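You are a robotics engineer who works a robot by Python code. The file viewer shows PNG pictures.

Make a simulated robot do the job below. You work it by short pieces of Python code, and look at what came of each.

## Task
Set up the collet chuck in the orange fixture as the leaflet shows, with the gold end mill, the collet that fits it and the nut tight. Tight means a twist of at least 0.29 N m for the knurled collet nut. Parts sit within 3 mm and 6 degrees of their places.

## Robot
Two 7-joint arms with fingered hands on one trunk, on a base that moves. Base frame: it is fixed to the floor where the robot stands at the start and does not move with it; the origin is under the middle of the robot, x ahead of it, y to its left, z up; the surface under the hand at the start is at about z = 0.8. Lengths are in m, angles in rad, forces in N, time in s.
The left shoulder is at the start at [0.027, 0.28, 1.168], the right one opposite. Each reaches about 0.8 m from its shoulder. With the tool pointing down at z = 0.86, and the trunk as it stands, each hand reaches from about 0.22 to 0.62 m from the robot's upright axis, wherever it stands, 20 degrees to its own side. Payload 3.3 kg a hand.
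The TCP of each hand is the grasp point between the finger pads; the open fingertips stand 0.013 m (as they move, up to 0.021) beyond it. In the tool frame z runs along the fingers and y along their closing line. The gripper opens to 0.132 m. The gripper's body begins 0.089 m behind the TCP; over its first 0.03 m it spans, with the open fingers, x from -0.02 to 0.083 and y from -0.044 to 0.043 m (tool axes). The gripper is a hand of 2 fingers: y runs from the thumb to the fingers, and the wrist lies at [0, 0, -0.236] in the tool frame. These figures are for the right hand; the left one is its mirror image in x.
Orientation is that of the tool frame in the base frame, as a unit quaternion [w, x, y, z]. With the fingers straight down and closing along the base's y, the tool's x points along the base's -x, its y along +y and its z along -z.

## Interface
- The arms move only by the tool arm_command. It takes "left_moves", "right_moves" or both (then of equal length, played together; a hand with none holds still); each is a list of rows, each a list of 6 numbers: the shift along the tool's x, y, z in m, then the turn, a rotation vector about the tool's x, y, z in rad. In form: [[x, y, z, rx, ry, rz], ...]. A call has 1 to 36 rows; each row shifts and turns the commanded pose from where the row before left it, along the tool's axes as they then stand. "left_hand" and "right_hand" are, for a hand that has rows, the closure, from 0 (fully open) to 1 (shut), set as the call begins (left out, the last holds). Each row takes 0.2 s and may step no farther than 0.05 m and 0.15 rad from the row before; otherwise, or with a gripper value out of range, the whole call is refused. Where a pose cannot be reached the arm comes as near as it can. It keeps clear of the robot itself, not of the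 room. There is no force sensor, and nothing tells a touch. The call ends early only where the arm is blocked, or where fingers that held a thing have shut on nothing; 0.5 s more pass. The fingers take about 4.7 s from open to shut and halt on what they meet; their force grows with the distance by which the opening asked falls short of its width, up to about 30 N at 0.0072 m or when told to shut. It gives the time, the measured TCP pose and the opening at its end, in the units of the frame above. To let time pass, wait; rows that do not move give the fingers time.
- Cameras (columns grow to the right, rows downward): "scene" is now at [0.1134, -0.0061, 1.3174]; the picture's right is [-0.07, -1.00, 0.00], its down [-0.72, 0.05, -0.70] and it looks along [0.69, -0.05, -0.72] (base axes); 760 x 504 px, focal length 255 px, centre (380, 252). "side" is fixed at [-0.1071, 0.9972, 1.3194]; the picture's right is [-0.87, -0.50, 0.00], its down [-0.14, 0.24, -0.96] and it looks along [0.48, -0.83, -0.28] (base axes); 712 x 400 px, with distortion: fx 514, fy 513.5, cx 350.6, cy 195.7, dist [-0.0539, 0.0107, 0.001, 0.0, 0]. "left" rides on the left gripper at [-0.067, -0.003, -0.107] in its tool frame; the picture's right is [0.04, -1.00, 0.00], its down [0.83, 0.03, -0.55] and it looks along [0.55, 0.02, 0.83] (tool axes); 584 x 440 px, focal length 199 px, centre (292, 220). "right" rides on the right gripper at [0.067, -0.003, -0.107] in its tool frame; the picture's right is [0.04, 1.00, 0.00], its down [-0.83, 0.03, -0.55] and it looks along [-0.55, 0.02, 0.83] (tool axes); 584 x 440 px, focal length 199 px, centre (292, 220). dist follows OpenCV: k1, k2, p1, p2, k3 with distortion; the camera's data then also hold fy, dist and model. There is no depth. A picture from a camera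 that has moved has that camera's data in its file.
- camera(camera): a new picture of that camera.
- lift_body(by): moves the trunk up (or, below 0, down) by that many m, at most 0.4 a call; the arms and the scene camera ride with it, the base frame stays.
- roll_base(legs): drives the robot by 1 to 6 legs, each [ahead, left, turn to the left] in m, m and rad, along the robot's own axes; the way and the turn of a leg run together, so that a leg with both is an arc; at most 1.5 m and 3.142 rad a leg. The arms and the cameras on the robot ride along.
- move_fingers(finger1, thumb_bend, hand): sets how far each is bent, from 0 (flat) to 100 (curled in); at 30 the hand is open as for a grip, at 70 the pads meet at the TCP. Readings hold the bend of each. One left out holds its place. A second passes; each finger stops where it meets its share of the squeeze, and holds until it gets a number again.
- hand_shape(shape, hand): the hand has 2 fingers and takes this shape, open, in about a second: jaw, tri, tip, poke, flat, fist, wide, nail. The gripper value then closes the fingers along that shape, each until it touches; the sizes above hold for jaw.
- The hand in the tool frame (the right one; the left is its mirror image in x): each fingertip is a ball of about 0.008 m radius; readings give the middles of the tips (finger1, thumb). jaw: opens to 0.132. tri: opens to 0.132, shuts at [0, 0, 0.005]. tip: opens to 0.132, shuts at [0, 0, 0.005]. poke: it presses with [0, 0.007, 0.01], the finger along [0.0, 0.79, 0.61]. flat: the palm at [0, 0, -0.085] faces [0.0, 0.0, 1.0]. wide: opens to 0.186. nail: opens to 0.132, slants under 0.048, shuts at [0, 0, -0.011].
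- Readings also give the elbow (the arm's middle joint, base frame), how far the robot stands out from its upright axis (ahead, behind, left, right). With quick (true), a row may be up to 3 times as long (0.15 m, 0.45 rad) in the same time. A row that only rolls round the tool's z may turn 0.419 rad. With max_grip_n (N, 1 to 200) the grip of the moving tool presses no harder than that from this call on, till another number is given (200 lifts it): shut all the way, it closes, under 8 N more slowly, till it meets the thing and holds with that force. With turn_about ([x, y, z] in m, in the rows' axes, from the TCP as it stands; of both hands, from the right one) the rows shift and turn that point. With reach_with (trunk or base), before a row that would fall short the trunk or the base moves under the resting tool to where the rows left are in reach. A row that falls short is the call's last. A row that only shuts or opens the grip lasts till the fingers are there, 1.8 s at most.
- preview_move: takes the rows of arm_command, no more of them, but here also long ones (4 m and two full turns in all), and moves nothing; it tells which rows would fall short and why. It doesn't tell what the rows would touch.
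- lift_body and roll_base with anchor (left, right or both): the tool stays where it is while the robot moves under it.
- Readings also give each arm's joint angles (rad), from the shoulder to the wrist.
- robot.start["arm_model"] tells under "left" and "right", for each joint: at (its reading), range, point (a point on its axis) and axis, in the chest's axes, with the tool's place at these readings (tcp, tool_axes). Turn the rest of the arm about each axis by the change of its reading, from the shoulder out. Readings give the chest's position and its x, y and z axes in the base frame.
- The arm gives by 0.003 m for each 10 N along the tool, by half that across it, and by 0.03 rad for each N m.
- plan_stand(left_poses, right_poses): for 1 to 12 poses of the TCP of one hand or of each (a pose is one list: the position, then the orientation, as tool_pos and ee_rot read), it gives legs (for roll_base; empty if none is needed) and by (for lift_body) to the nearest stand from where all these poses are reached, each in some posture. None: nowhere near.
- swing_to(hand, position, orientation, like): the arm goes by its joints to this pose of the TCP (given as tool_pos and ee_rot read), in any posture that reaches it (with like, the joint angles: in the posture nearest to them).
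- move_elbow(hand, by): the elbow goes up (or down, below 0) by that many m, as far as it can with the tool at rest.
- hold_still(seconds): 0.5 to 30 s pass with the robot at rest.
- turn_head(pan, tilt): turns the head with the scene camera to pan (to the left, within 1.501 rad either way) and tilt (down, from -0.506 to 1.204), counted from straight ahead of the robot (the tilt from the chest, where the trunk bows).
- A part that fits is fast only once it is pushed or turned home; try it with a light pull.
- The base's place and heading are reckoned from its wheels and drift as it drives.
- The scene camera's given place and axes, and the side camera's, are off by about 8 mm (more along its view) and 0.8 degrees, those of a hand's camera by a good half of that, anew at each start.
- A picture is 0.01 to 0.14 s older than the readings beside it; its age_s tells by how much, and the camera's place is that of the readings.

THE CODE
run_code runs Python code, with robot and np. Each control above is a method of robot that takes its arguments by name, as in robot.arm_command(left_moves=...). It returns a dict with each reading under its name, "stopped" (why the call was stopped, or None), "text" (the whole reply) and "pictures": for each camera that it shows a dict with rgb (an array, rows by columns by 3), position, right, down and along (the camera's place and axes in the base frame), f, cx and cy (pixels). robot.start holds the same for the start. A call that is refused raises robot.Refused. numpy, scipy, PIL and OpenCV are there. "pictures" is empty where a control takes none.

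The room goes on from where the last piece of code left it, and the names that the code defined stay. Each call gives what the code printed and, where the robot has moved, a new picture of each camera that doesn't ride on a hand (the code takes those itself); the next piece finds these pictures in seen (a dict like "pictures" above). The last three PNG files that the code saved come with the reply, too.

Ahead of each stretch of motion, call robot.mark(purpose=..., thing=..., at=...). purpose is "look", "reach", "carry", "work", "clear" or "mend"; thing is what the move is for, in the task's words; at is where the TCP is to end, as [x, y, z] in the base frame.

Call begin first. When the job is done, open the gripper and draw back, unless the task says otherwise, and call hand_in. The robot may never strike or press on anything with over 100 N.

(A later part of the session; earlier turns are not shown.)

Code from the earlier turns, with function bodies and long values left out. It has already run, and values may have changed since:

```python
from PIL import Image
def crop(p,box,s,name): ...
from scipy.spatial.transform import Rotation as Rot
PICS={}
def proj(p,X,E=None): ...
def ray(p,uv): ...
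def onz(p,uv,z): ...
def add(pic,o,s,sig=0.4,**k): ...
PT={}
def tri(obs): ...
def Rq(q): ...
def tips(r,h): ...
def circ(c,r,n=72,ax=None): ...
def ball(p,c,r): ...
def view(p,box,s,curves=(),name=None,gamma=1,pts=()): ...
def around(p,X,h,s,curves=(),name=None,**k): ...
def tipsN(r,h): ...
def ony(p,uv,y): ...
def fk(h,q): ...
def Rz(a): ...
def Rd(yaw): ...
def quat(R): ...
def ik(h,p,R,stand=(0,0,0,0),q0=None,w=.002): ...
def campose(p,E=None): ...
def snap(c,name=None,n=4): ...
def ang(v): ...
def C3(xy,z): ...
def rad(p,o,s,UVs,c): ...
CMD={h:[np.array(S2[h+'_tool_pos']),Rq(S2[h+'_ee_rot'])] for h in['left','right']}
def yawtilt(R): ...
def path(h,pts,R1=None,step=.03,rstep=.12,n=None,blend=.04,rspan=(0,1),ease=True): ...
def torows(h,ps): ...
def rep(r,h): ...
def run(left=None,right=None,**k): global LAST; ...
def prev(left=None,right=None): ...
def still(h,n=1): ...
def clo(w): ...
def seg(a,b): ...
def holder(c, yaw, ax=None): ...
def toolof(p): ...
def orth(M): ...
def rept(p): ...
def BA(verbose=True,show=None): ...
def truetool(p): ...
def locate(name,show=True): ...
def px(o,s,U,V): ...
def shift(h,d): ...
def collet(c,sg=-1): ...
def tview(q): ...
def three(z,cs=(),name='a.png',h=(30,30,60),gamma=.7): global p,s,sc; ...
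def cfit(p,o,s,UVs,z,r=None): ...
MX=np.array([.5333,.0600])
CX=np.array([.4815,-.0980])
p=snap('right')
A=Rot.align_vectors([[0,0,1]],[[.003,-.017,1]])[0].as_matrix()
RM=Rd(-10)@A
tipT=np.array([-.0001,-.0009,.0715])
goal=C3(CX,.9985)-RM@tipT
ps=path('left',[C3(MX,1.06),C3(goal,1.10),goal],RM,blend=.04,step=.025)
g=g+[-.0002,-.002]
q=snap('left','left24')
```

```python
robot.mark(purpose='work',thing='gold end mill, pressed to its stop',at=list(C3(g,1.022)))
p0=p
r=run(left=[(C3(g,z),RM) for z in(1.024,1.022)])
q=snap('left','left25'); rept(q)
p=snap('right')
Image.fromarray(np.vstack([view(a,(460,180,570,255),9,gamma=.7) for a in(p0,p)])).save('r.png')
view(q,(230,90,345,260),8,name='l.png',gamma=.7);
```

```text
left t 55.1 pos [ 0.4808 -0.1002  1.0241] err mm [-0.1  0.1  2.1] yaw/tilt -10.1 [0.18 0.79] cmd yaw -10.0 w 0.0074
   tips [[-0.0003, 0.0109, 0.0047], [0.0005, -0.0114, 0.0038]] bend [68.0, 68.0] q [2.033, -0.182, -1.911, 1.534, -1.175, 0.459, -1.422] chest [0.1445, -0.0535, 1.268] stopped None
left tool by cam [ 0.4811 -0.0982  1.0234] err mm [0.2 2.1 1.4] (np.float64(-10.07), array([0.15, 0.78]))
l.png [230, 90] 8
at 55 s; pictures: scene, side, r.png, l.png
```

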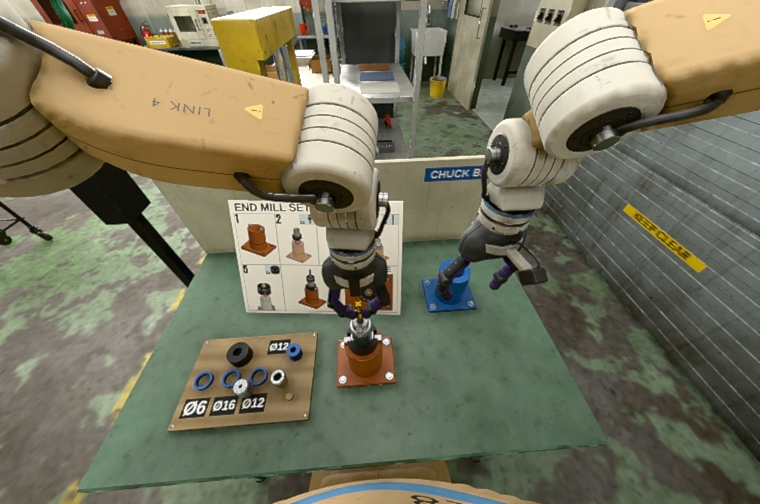

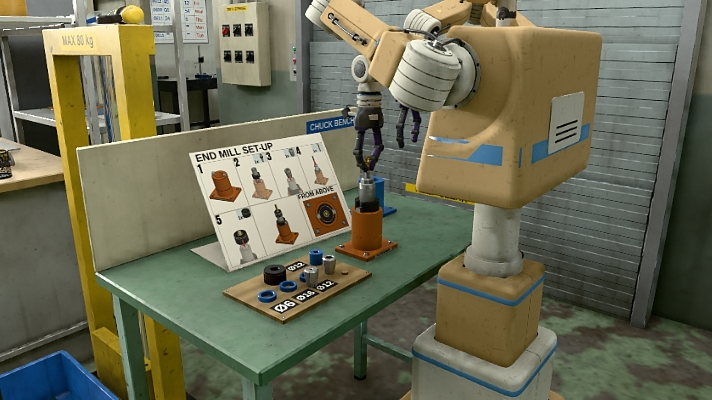

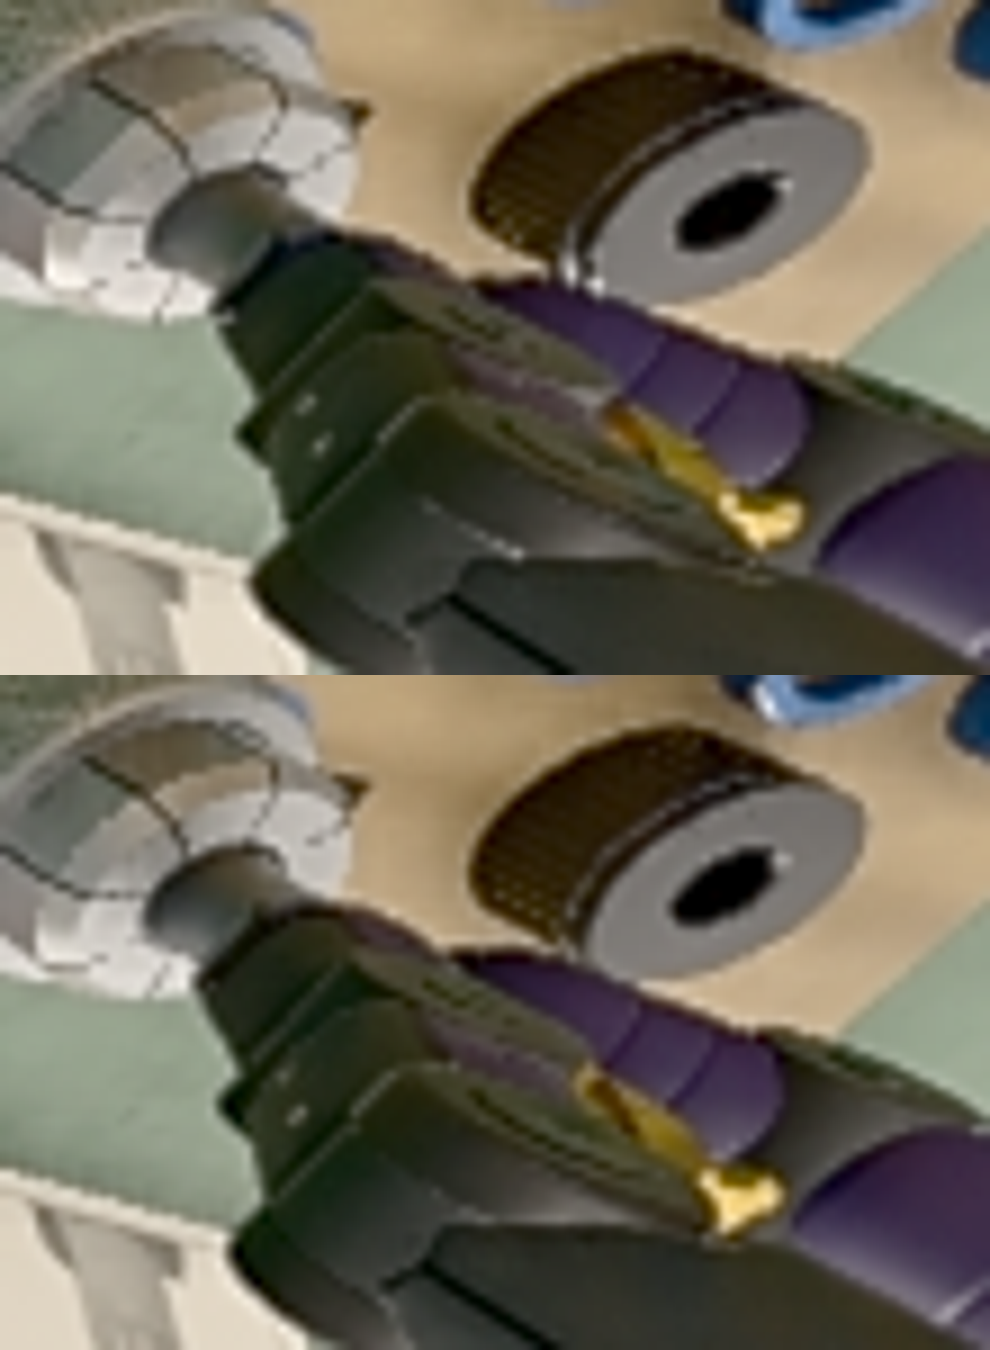

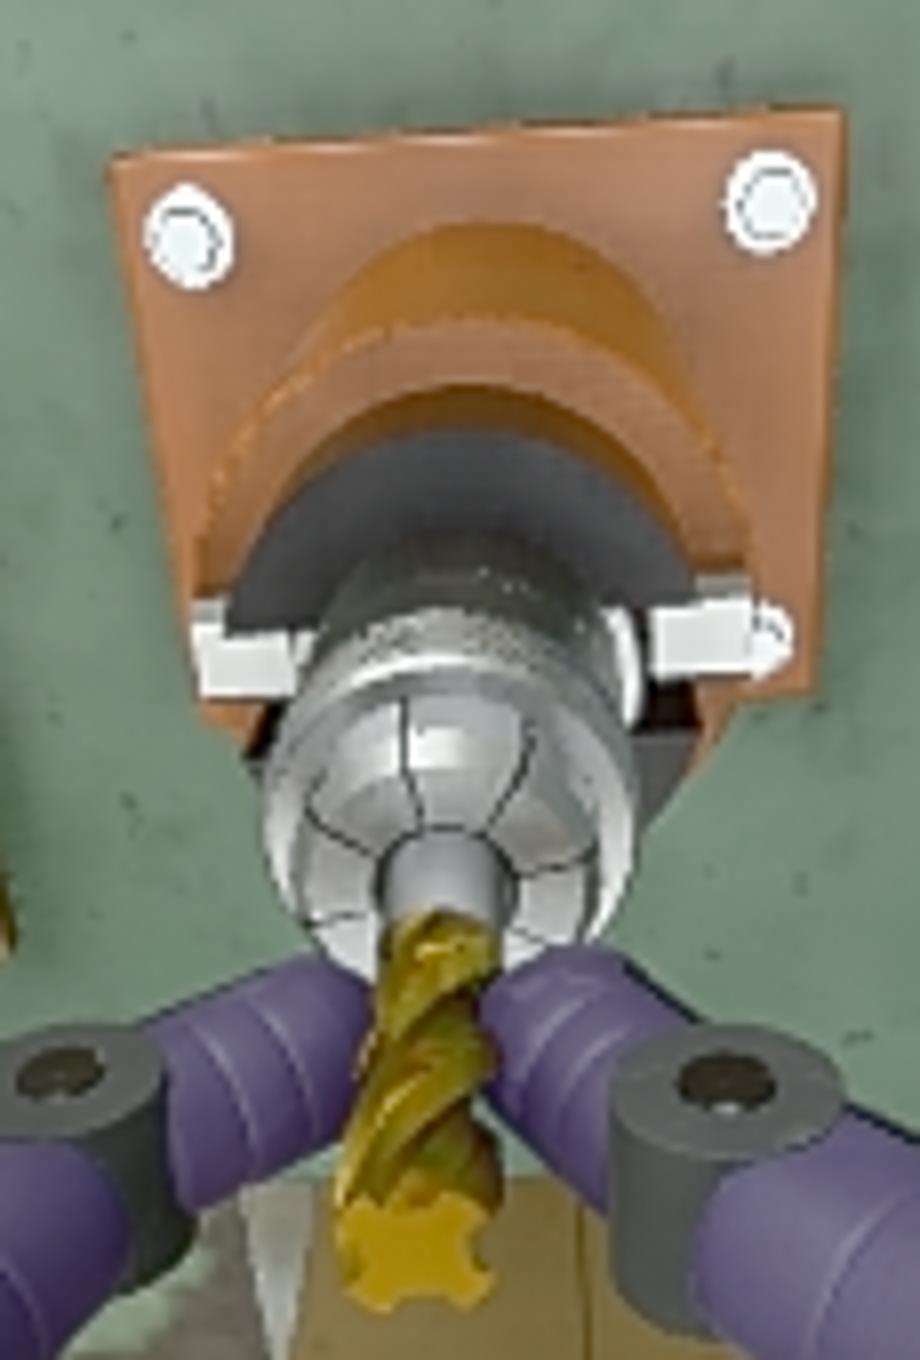

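```python
robot.mark(purpose='clear',thing='gold end mill',at=list(C3(g,1.08)))
r=run(left=[(C3(g,1.0245),RM)]*2,left_hand=clo(.074))
UX=PT['nut'][:2].copy()
ps=path('left',[C3(g,1.10),C3(UX,1.0),C3(UX,.875)],Rd(145),blend=.04,rspan=(.13,1),rstep=.14)
print(len(ps),np.abs(np.array(torows('left',ps))).max(0))
prev(left=ps)
```

```text
left t 55.9 pos [ 0.4804 -0.1002  1.0229] err mm [-0.5  0.1 -1.6] yaw/tilt -10.1 [0.08 0.91] cmd yaw -10.0 w 0.0291
   tips [[0.0003, 0.0235, 0.006], [-0.0003, -0.0233, 0.0047]] bend [61.0, 61.0] q [2.032, -0.183, -1.913, 1.532, -1.175, 0.457, -1.422] chest [0.1453, -0.0548, 1.2687] stopped None
25 [0.0197 0.0199 0.0209 0.0001 0.0012 0.1346]
every row is in reach
left fingertips at the last pose, as now bent (base frame): [[0.545, 0.167, 0.868], [0.573, 0.207, 0.869]]
at 56 s; pictures: scene, side
```

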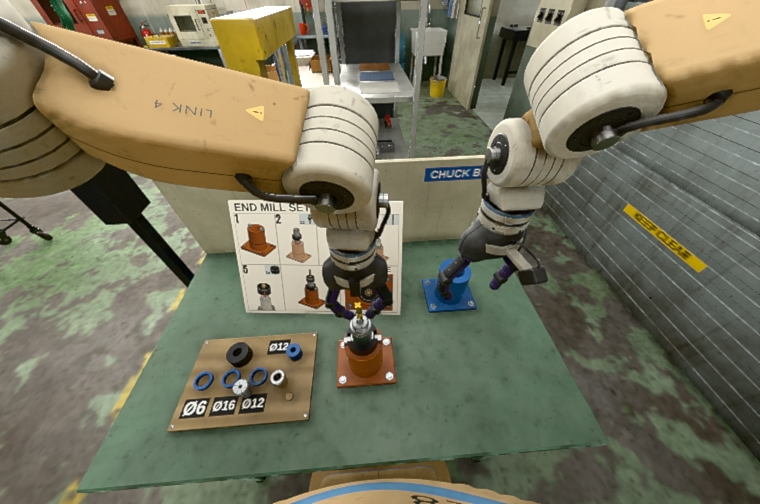

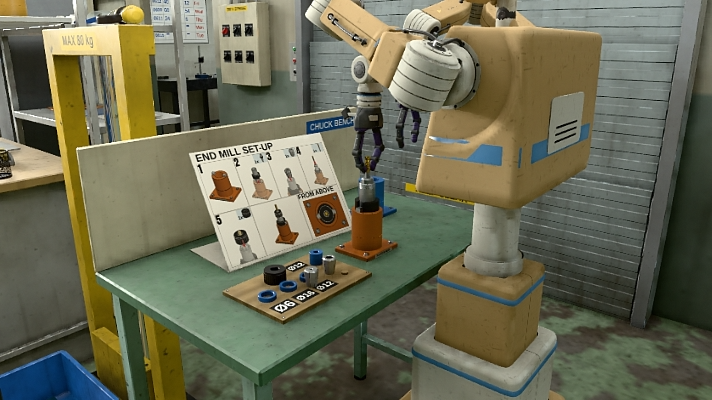

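```python
q=snap('left','left26'); view(q,(230,90,345,260),8,name='l2.png',gamma=.7)
robot.mark(purpose='reach',thing='knurled collet nut',at=list(C3(UX,.8325)))
r=run(left=ps)
q=snap('left','left27'); rept(q)
view(q,(0,0,584,300),2.8,name='l.png',gamma=.7)
p=snap('right','right27'); view(p,(370,85,584,260),7,[seg(C3(CX,.993),C3(CX,1.047))],name='r.png',gamma=.7);
```

```text
l2.png [230, 90] 8
left t 61.6 pos [0.5556 0.1896 0.8735] err mm [-3.6  4.2 -1.5] yaw/tilt 145.09 [-0.21 -0.29] cmd yaw 145.0 w 0.0741
   tips [[-0.0006, 0.0454, 0.0052], [-0.0003, -0.0454, 0.0054]] bend [48.0, 48.0] q [1.663, 0.705, -2.094, 1.782, -1.093, -0.035, 0.613] chest [0.1457, -0.053, 1.2676] stopped None
left tool by cam [0.5568 0.1893 0.8728] err mm [-2.4  3.9 -2.2] (np.float64(145.02), array([-0.15, -0.28]))
l.png [0, 0] 2.8
r.png [370, 85] 7
at 62 s; pictures: scene, side, l2.png, l.png, r.png
```

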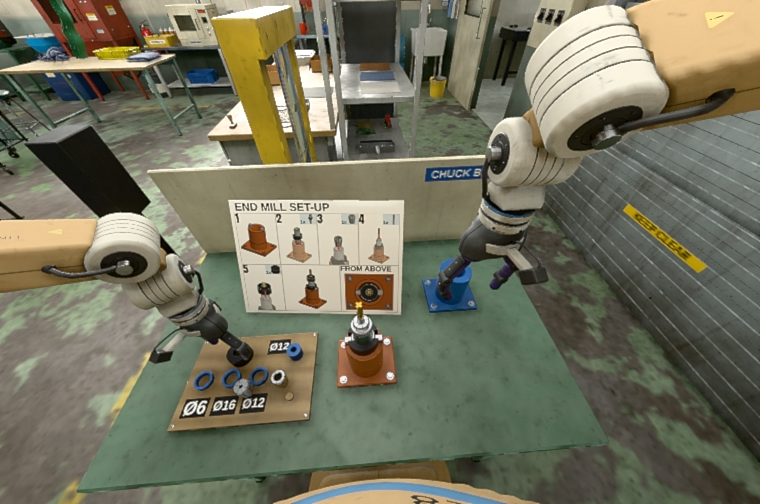

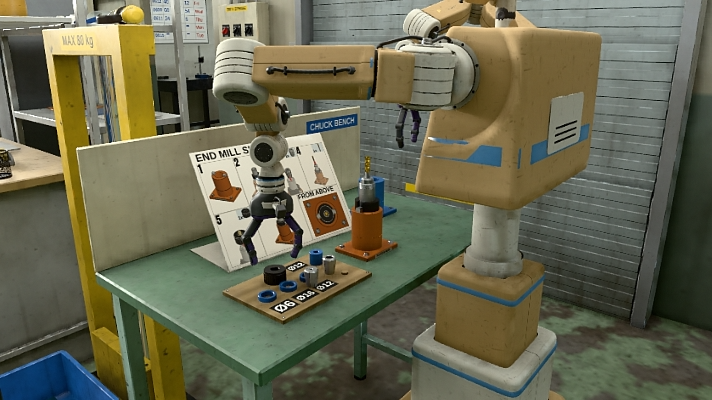

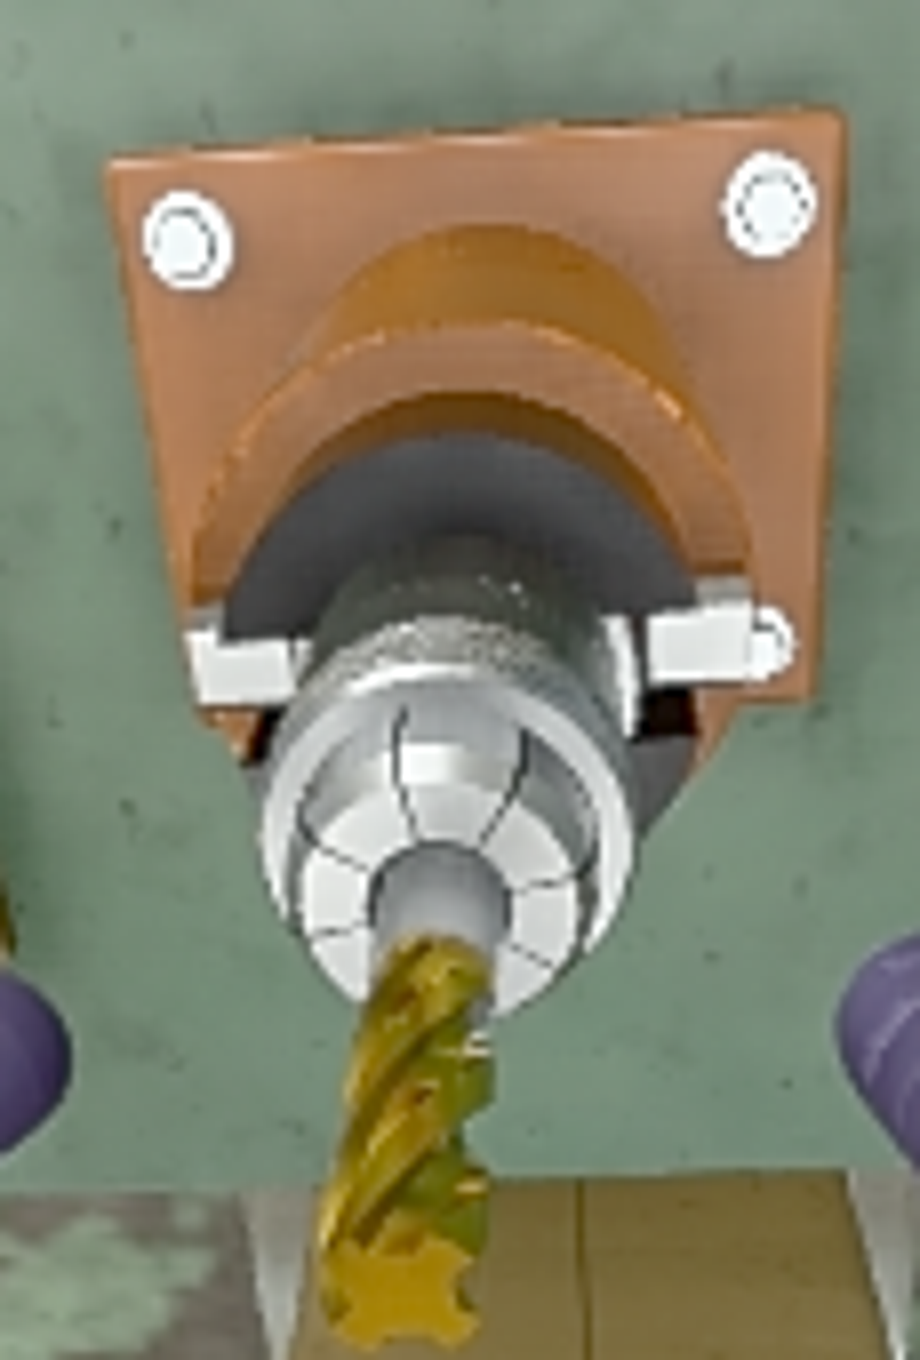

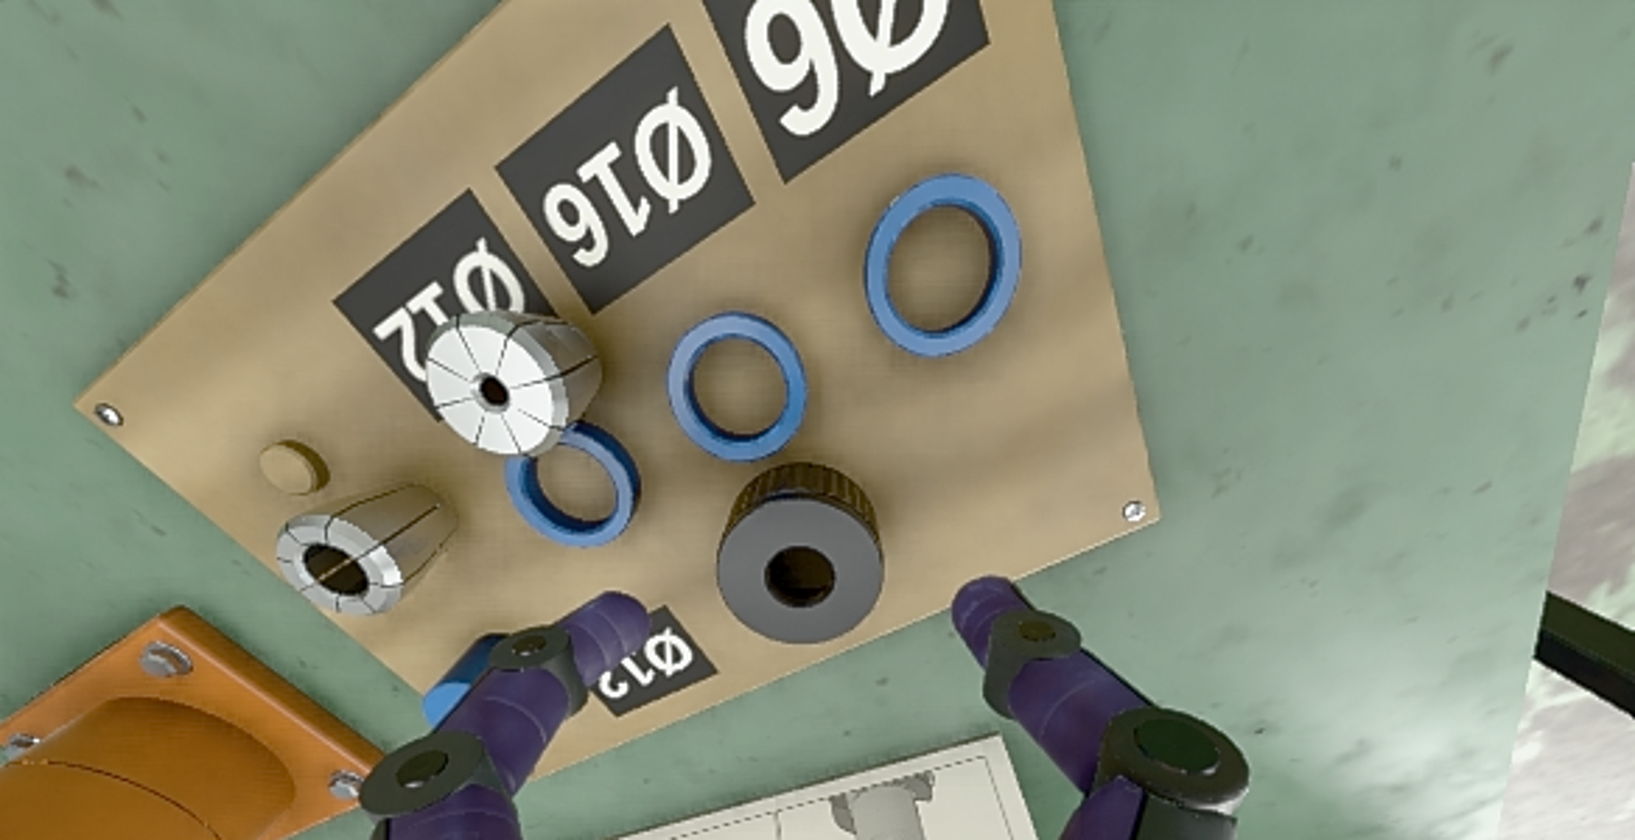

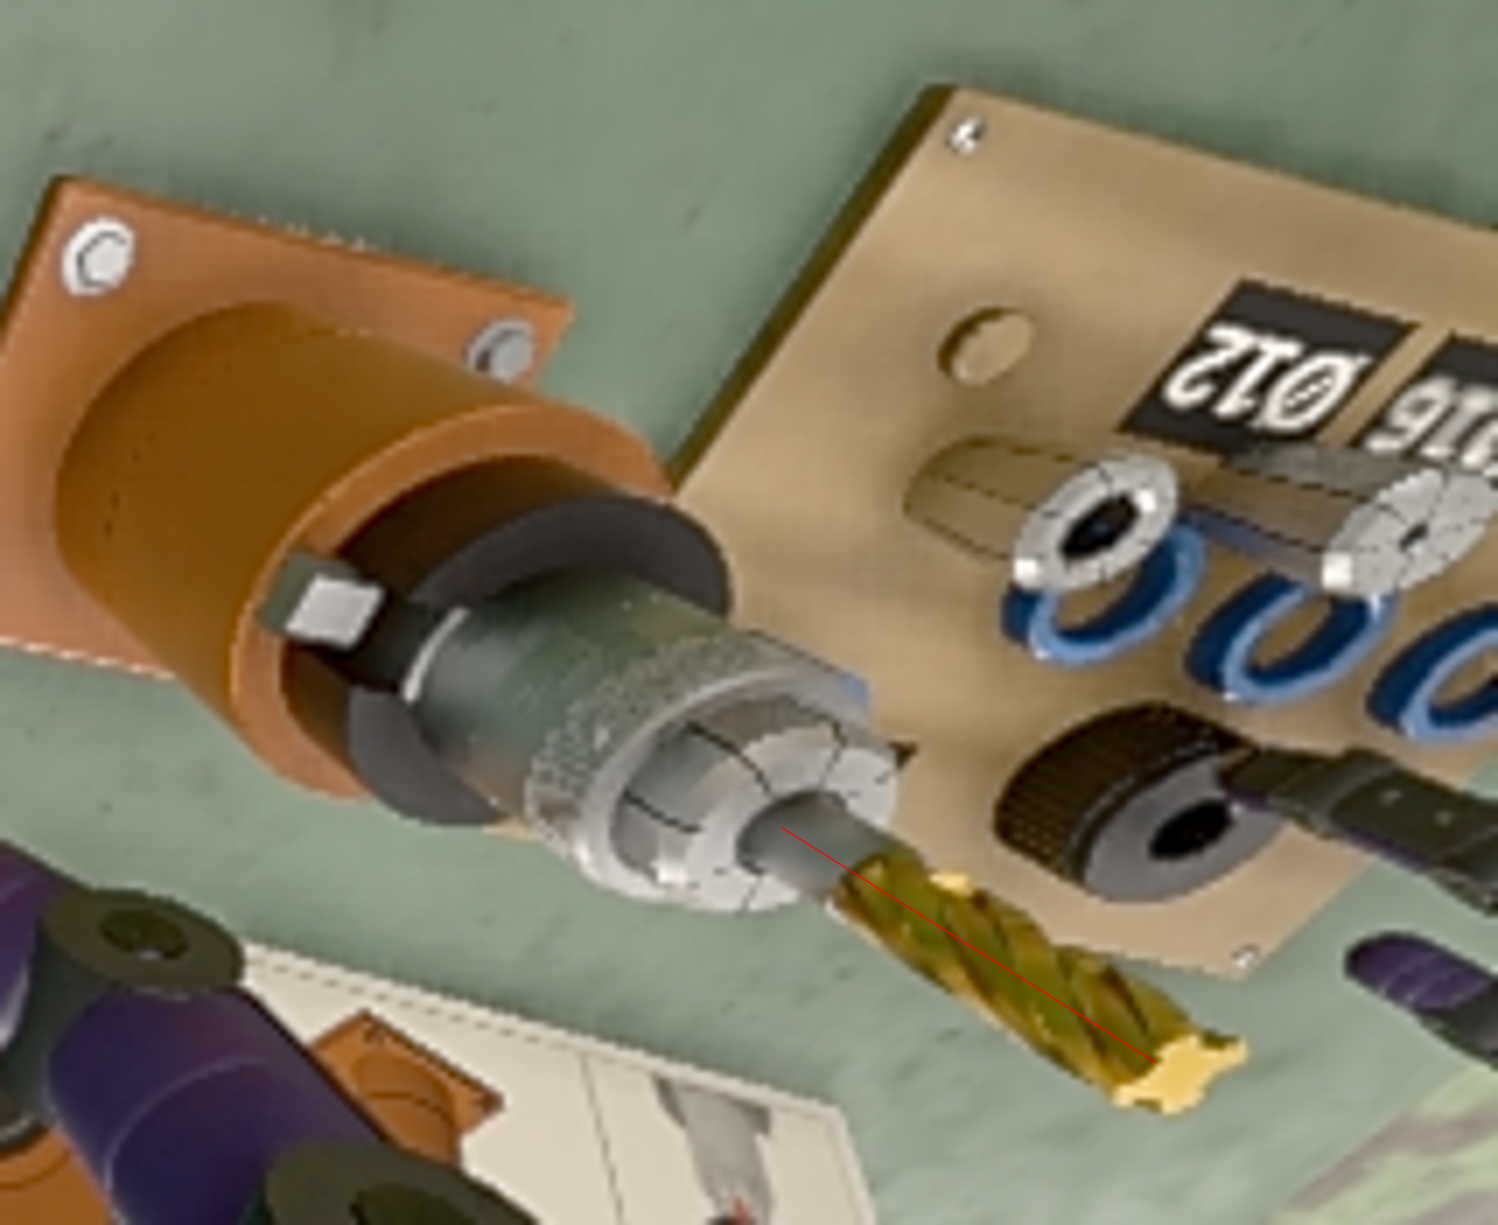

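```python
add('left27',(0,0),2.8,.5,bNR=(108,414),bFL=(1134,512),c6=(490,393),c16=(334,571),nut=(800,576),peg=(286,468))
add('right27',(370,85),7,fNR=(97,257),fNL=(500,350),bNR=(965,134),bFL=(1245,956),c16=(1099,525),c6=(1412,533),kR=(332,609),ctop=(787,826),mtop=(1180,1073))
add('left26',(230,90),8,fFL=(187,241),fFR=(769,204),mtop=(402,1294))
BA(show=['nut','ctop','mtop'])
t,R=truetool(q); print(t,R.T@(PT['nut']-t), 1000*(t-CMD['left'][0]))
```

```text
scene [ 0.0048 -0.0049  0.0062 -0.0078 -0.0096  0.0048] [0.0014 0.0014 0.0011 0.0025 0.0021 0.0018]
side [-0.0018  0.0023 -0.0049 -0.004   0.     -0.0038] [0.0028 0.0026 0.0029 0.0021 0.0022 0.0025]
left [ 0.0052 -0.0056 -0.0044  0.0063 -0.0065  0.0021] [0.0004 0.0004 0.0005 0.0018 0.0014 0.0015]
right [-0.0015 -0.0006 -0.0026 -0.0062 -0.0035  0.0028] [0.0004 0.0004 0.0006 0.0016 0.0014 0.0015]
G [-0.0003  0.0006  0.0003] [0.001  0.0011 0.0012]
p_left0 [-0.4  0.2  0.4]; p_left10 [ 0.1 -0.7 -0.5]; p_left11 [-0.3 -0.7  0.3]; p_left15 [ 0.6 -0.2  0.3]; p_left16 [ 0.5 -0.8  0.3]; p_left17 [-0.3 -1.4 -0.1]; p_left18 [-0.2  0.2 -0.5]; p_left19 [ 0.3 -0.5  0.1]; p_left2 [ 0.2 -0.  -0.2]; p_left26 [ 0.2 -1.1 -0. ]; p_left27 [-1.2  0.1 -0.2]; p_right0 [-0.2  0.1 -0.2]; p_right10 [0.5 0.3 0.3]; p_right18 [0.5 1.  0.2]; p_right2 [ 0.6  0.9 -0.3]; p_right27 [ 0.3 -0.  -0.1]; p_right3 [0.4 1.1 0.1]; p_right4 [-1.3 -0.8  0.3]; p_right5 [-0.2  0.2 -0.1]; p_right6 [ 1.3 -0.8  0. ]; p_right7 [-0.7  1.2 -0. ]; p_right8 [-0.5  0.3  0.1]; p_right9 [-0.9  0.5 -0.2]; p_scene0 [ 0.5 -0.5  0. ]; p_scene2 [-0.4  0.1 -0. ]; p_scene9 [ 0.2 -0.   0. ]; 
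nut [0.5594 0.1854 0.8378] [0.0006 0.0005 0.0007]
ctop [ 0.4816 -0.0977  0.9931] [0.0005 0.0006 0.0007]
mtop [ 0.4818 -0.0976  1.0489] [0.0006 0.0007 0.0007]
res scene0 kL [ 0.2321 -0.701 ]
res left0 bFR [ 0.3854 -0.6381]
known Tleft [-0.7801 -0.802 ]
known Tleft [-0.8689  0.4196]
known Tright [ 0.6789 -0.5924]
known Tright [-0.5237  0.1193]
known Tright [-0.7574 -0.1997]
known Tright [0.1832 0.4419]
known Tleft [0.023  0.0137]
known Tleft [-0.2504  0.4827]
[0.5556 0.1894 0.8726] [0.0054 0.0009 0.0348] [-3.5954  4.0279 -2.4335]
at 62 s; pictures: none, as the robot has not moved
```

```python
UX=PT['nut'][:2].copy()
CMD['left'][0]+=np.array([-.0028,.0032,-.0018])
ps=path('left',[C3(UX,.8325)],step=.014)
r=run(left=ps+[ps[-1]],left_hand=clo(.062))
q=snap('left','left28'); rept(q)
def nutc(c,sg=-1): return [circ(np.array(c)+[0,0,sg*z],r) for z,r in [(0,.024),(0,.0102),(.030,.025)]]
view(tview(q),(200,160,380,280),8,nutc([0,-.0002,-.0053],1),name='l.png',gamma=.7);
```

```text
left t 63.8 pos [0.5619 0.1836 0.8319] err mm [ 2.5 -1.8 -0.6] yaw/tilt 144.98 [-0.1  -0.33] cmd yaw 145.0 w 0.0619
   tips [[-0.0002, 0.0386, 0.0052], [-0.0001, -0.0396, 0.0043]] bend [51.0, 51.0] q [1.555, 0.649, -2.107, 1.663, -1.016, -0.07, 0.557] chest [0.1457, -0.0531, 1.2676] stopped None
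left tool by cam [0.5607 0.1824 0.8333] err mm [ 1.3 -3.   0.8] (np.float64(144.97), array([-0.11, -0.26]))
l.png [200, 160] 8
at 64 s; pictures: scene, side, l.png
```

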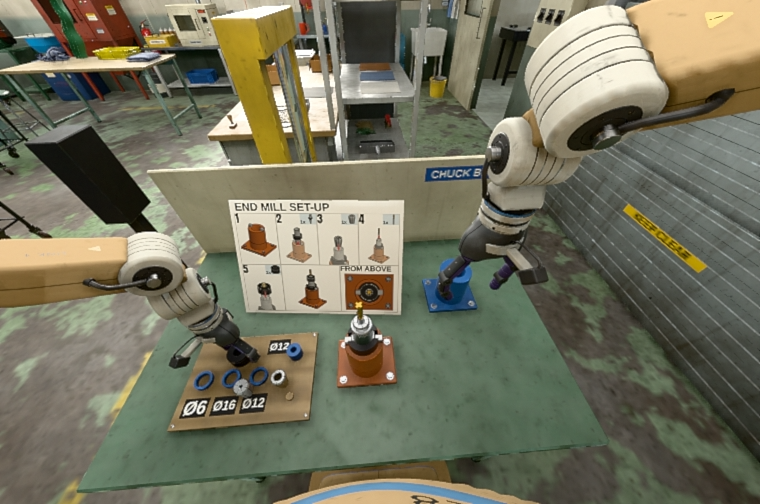

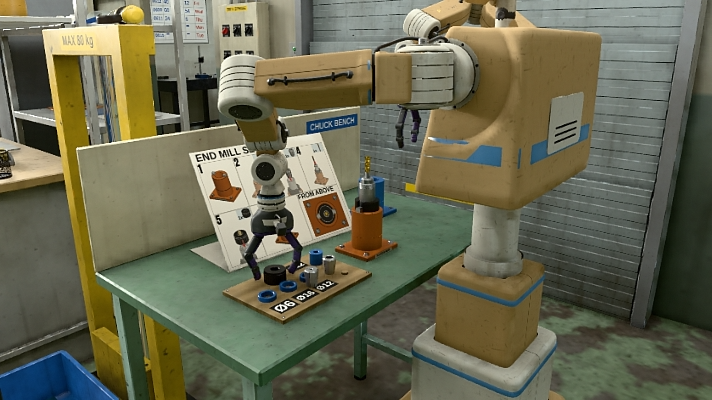

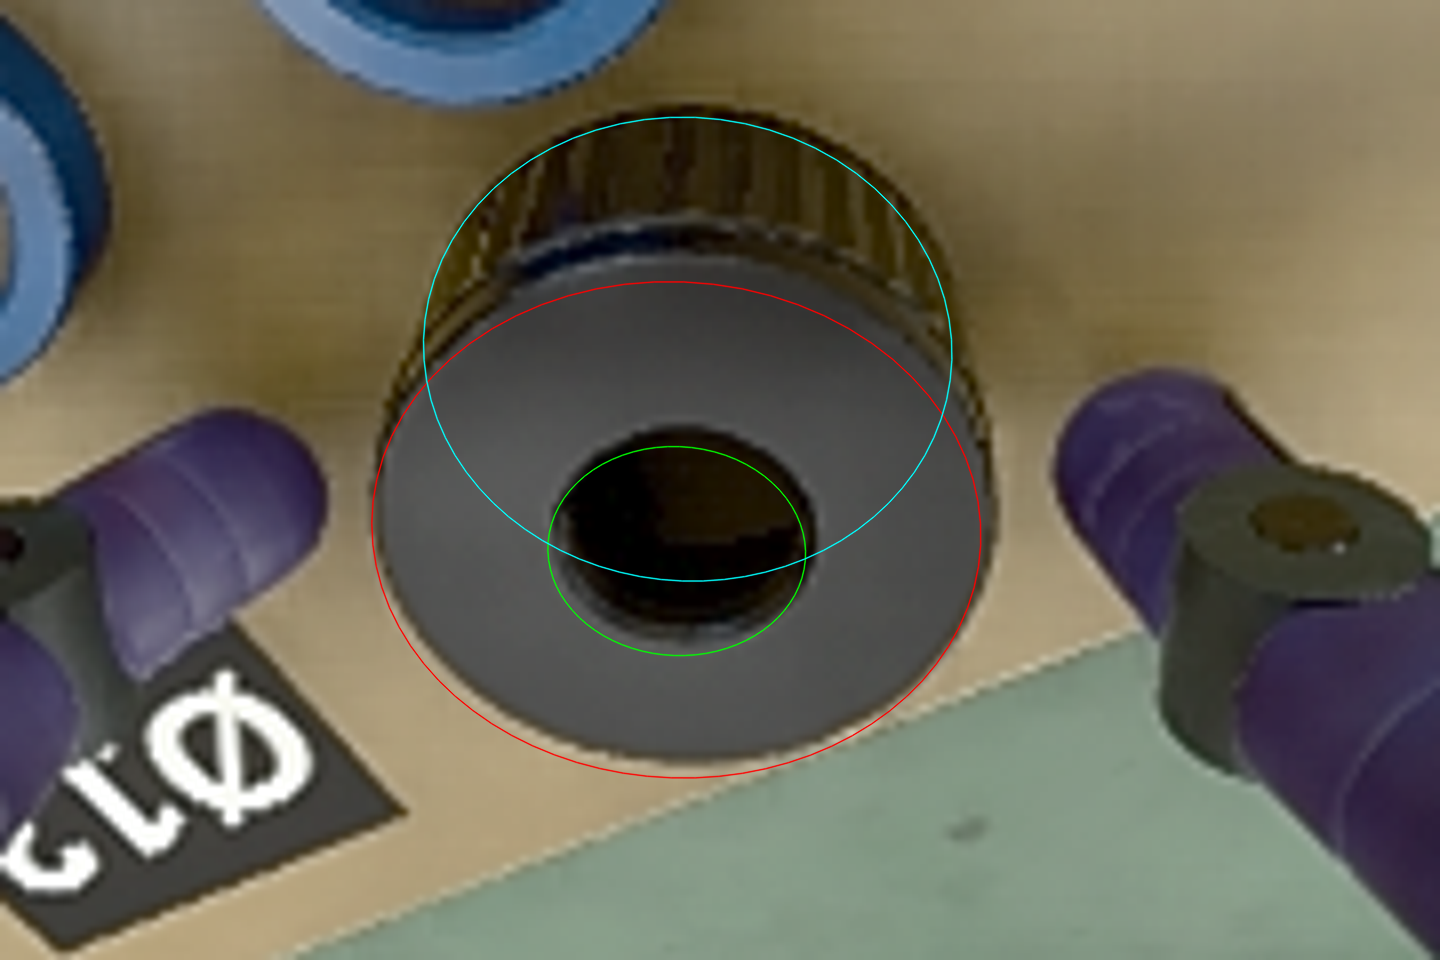

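```python
r=run(left=path('left',[shift('left',[-.0016,-.0004,0])],n=1)*5,left_hand=1.0,max_grip_n=20)
q=snap('left','left29'); rept(q)
view(tview(q),(200,160,380,280),8,nutc([0,-.0002,-.0053],1),name='l.png',gamma=.7);
```

```text
left t 65.2 pos [0.5594 0.1848 0.8346] err mm [ 1.1 -1.8  2.1] yaw/tilt 144.98 [-0.07 -0.22] cmd yaw 145.0 w 0.0433
   tips [[0.0003, 0.0291, 0.0051], [-0.0001, -0.0296, 0.005]] bend [57.0, 57.0] q [1.557, 0.656, -2.107, 1.674, -1.019, -0.075, 0.56] chest [0.1458, -0.053, 1.2676] stopped None
left tool by cam [0.5599 0.184  0.8335] err mm [ 1.6 -2.6  1. ] (np.float64(144.99), array([-0.06, -0.22]))
l.png [200, 160] 8
at 65 s; pictures: scene, side, l.png
```

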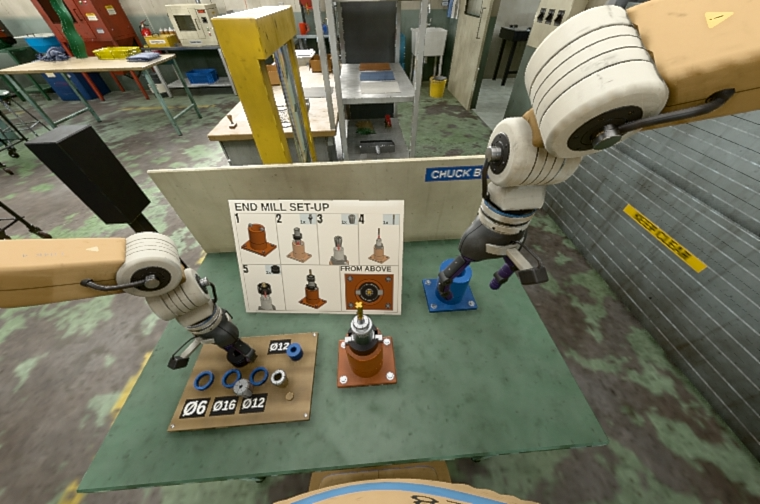

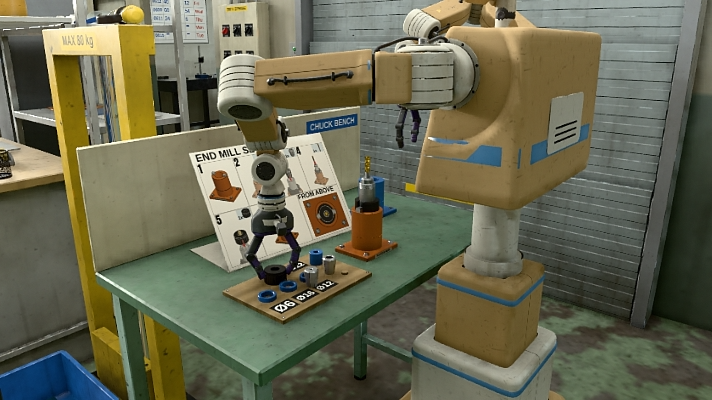

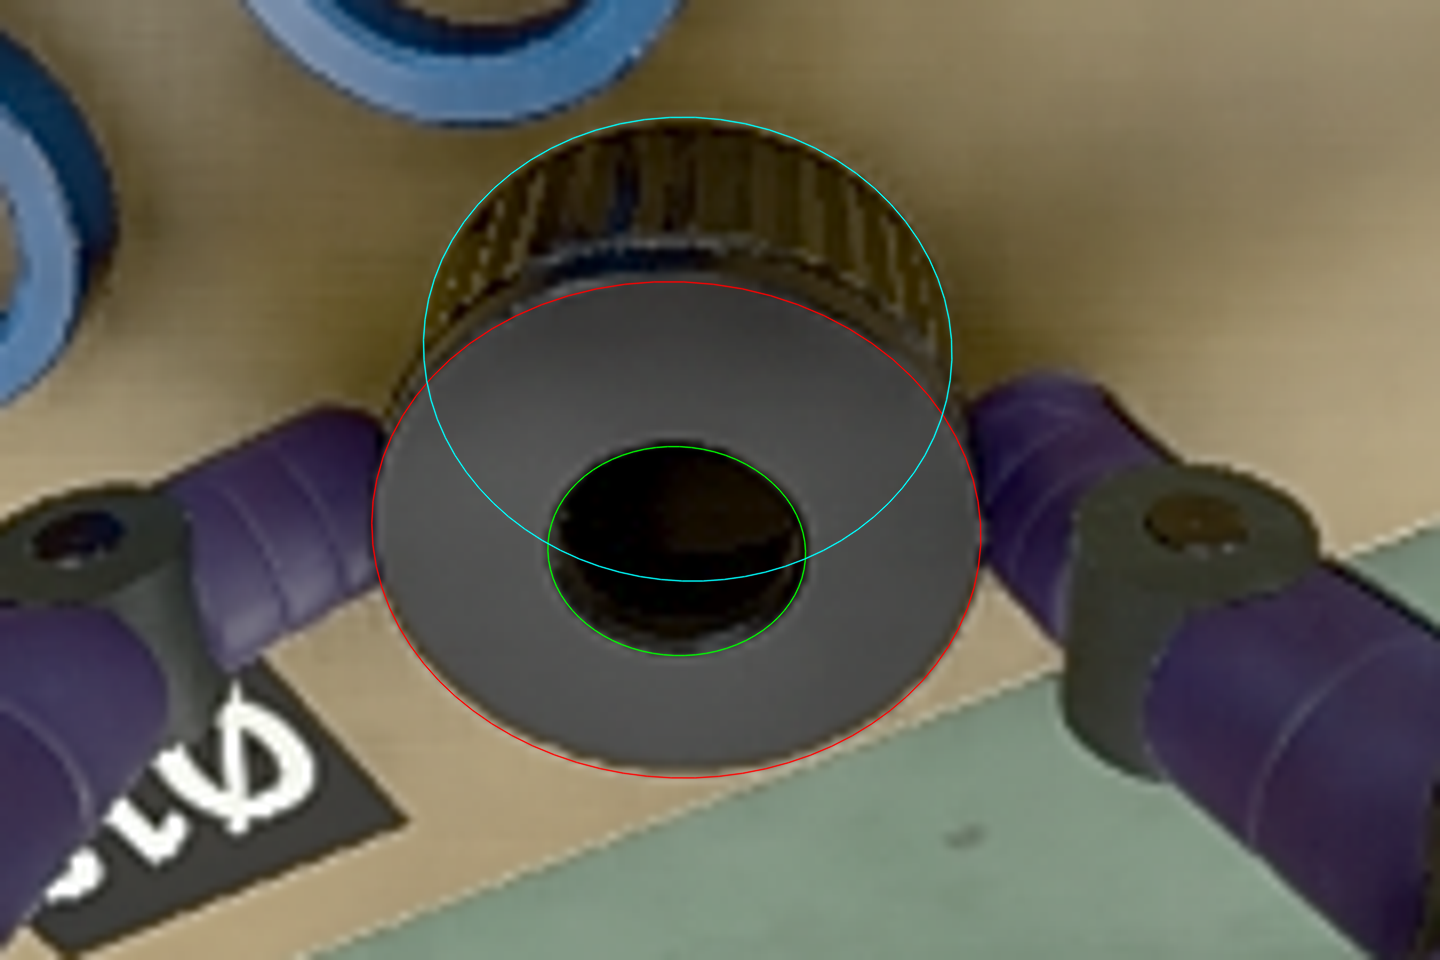

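```python
CMD['left'][0]+=np.array([.002,-.0015,.0007])
CX=np.array([.4817,-.0979])
ps=path('left',[C3(CMD['left'][0],.99),C3(CX,1.115),C3(CX,1.081)],Rd(228),blend=.05,rspan=(.15,.9),step=.028)
prev(left=ps)
print([ (np.round(np.linalg.norm(a[0][:2]-CX),3),round(a[0][2],3)) for a in ps[-8:]])
robot.mark(purpose='carry',thing='knurled collet nut onto the chuck',at=list(C3(CX,1.0)))
r=run(left=ps+[ps[-1]]*2)
q=snap('left','left30'); rept(q)
view(tview(q),(200,90,380,280),7,nutc([0,-.0002,-.0045],1),name='l.png',gamma=.7)
three(1.04,[seg(C3(CX,.993),C3(CX,1.0855))]+nutc(C3(CX,1.0855)),h=(40,40,75))
```

```text
every row is in reach
left fingertips at the last pose, as now bent (base frame): [[0.503, -0.118, 1.076], [0.46, -0.079, 1.076]]
[(np.float64(0.131), np.float64(1.059)), (np.float64(0.107), np.float64(1.07)), (np.float64(0.082), np.float64(1.08)), (np.float64(0.057), np.float64(1.091)), (np.float64(0.033), np.float64(1.101)), (np.float64(0.007), np.float64(1.106)), (np.float64(0.0), np.float64(1.09)), (np.float64(0.0), np.float64(1.081))]
left t 70.3 pos [ 0.4829 -0.1018  1.0806] err mm [ 1.2 -3.9 -0.4] yaw/tilt -132.46 [-0.24  0.27] cmd yaw -132.0 w 0.0432
   tips [[0.0003, 0.0291, 0.0051], [-0.0001, -0.0296, 0.005]] bend [57.0, 57.0] q [2.145, -0.164, -1.836, 1.482, -1.26, 0.586, 2.662] chest [0.1453, -0.0537, 1.2668] stopped None
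left tool by cam [ 0.4846 -0.1009  1.0797] err mm [ 2.9 -3.  -1.3] (np.float64(-132.47), array([-0.25,  0.32]))
l.png [200, 90] 7
side [327. 119.] 7.5
scene [318. 267.] 7.5
right [453. 158.] 4.0
at 70 s; pictures: scene, side, l.png, a.png
```

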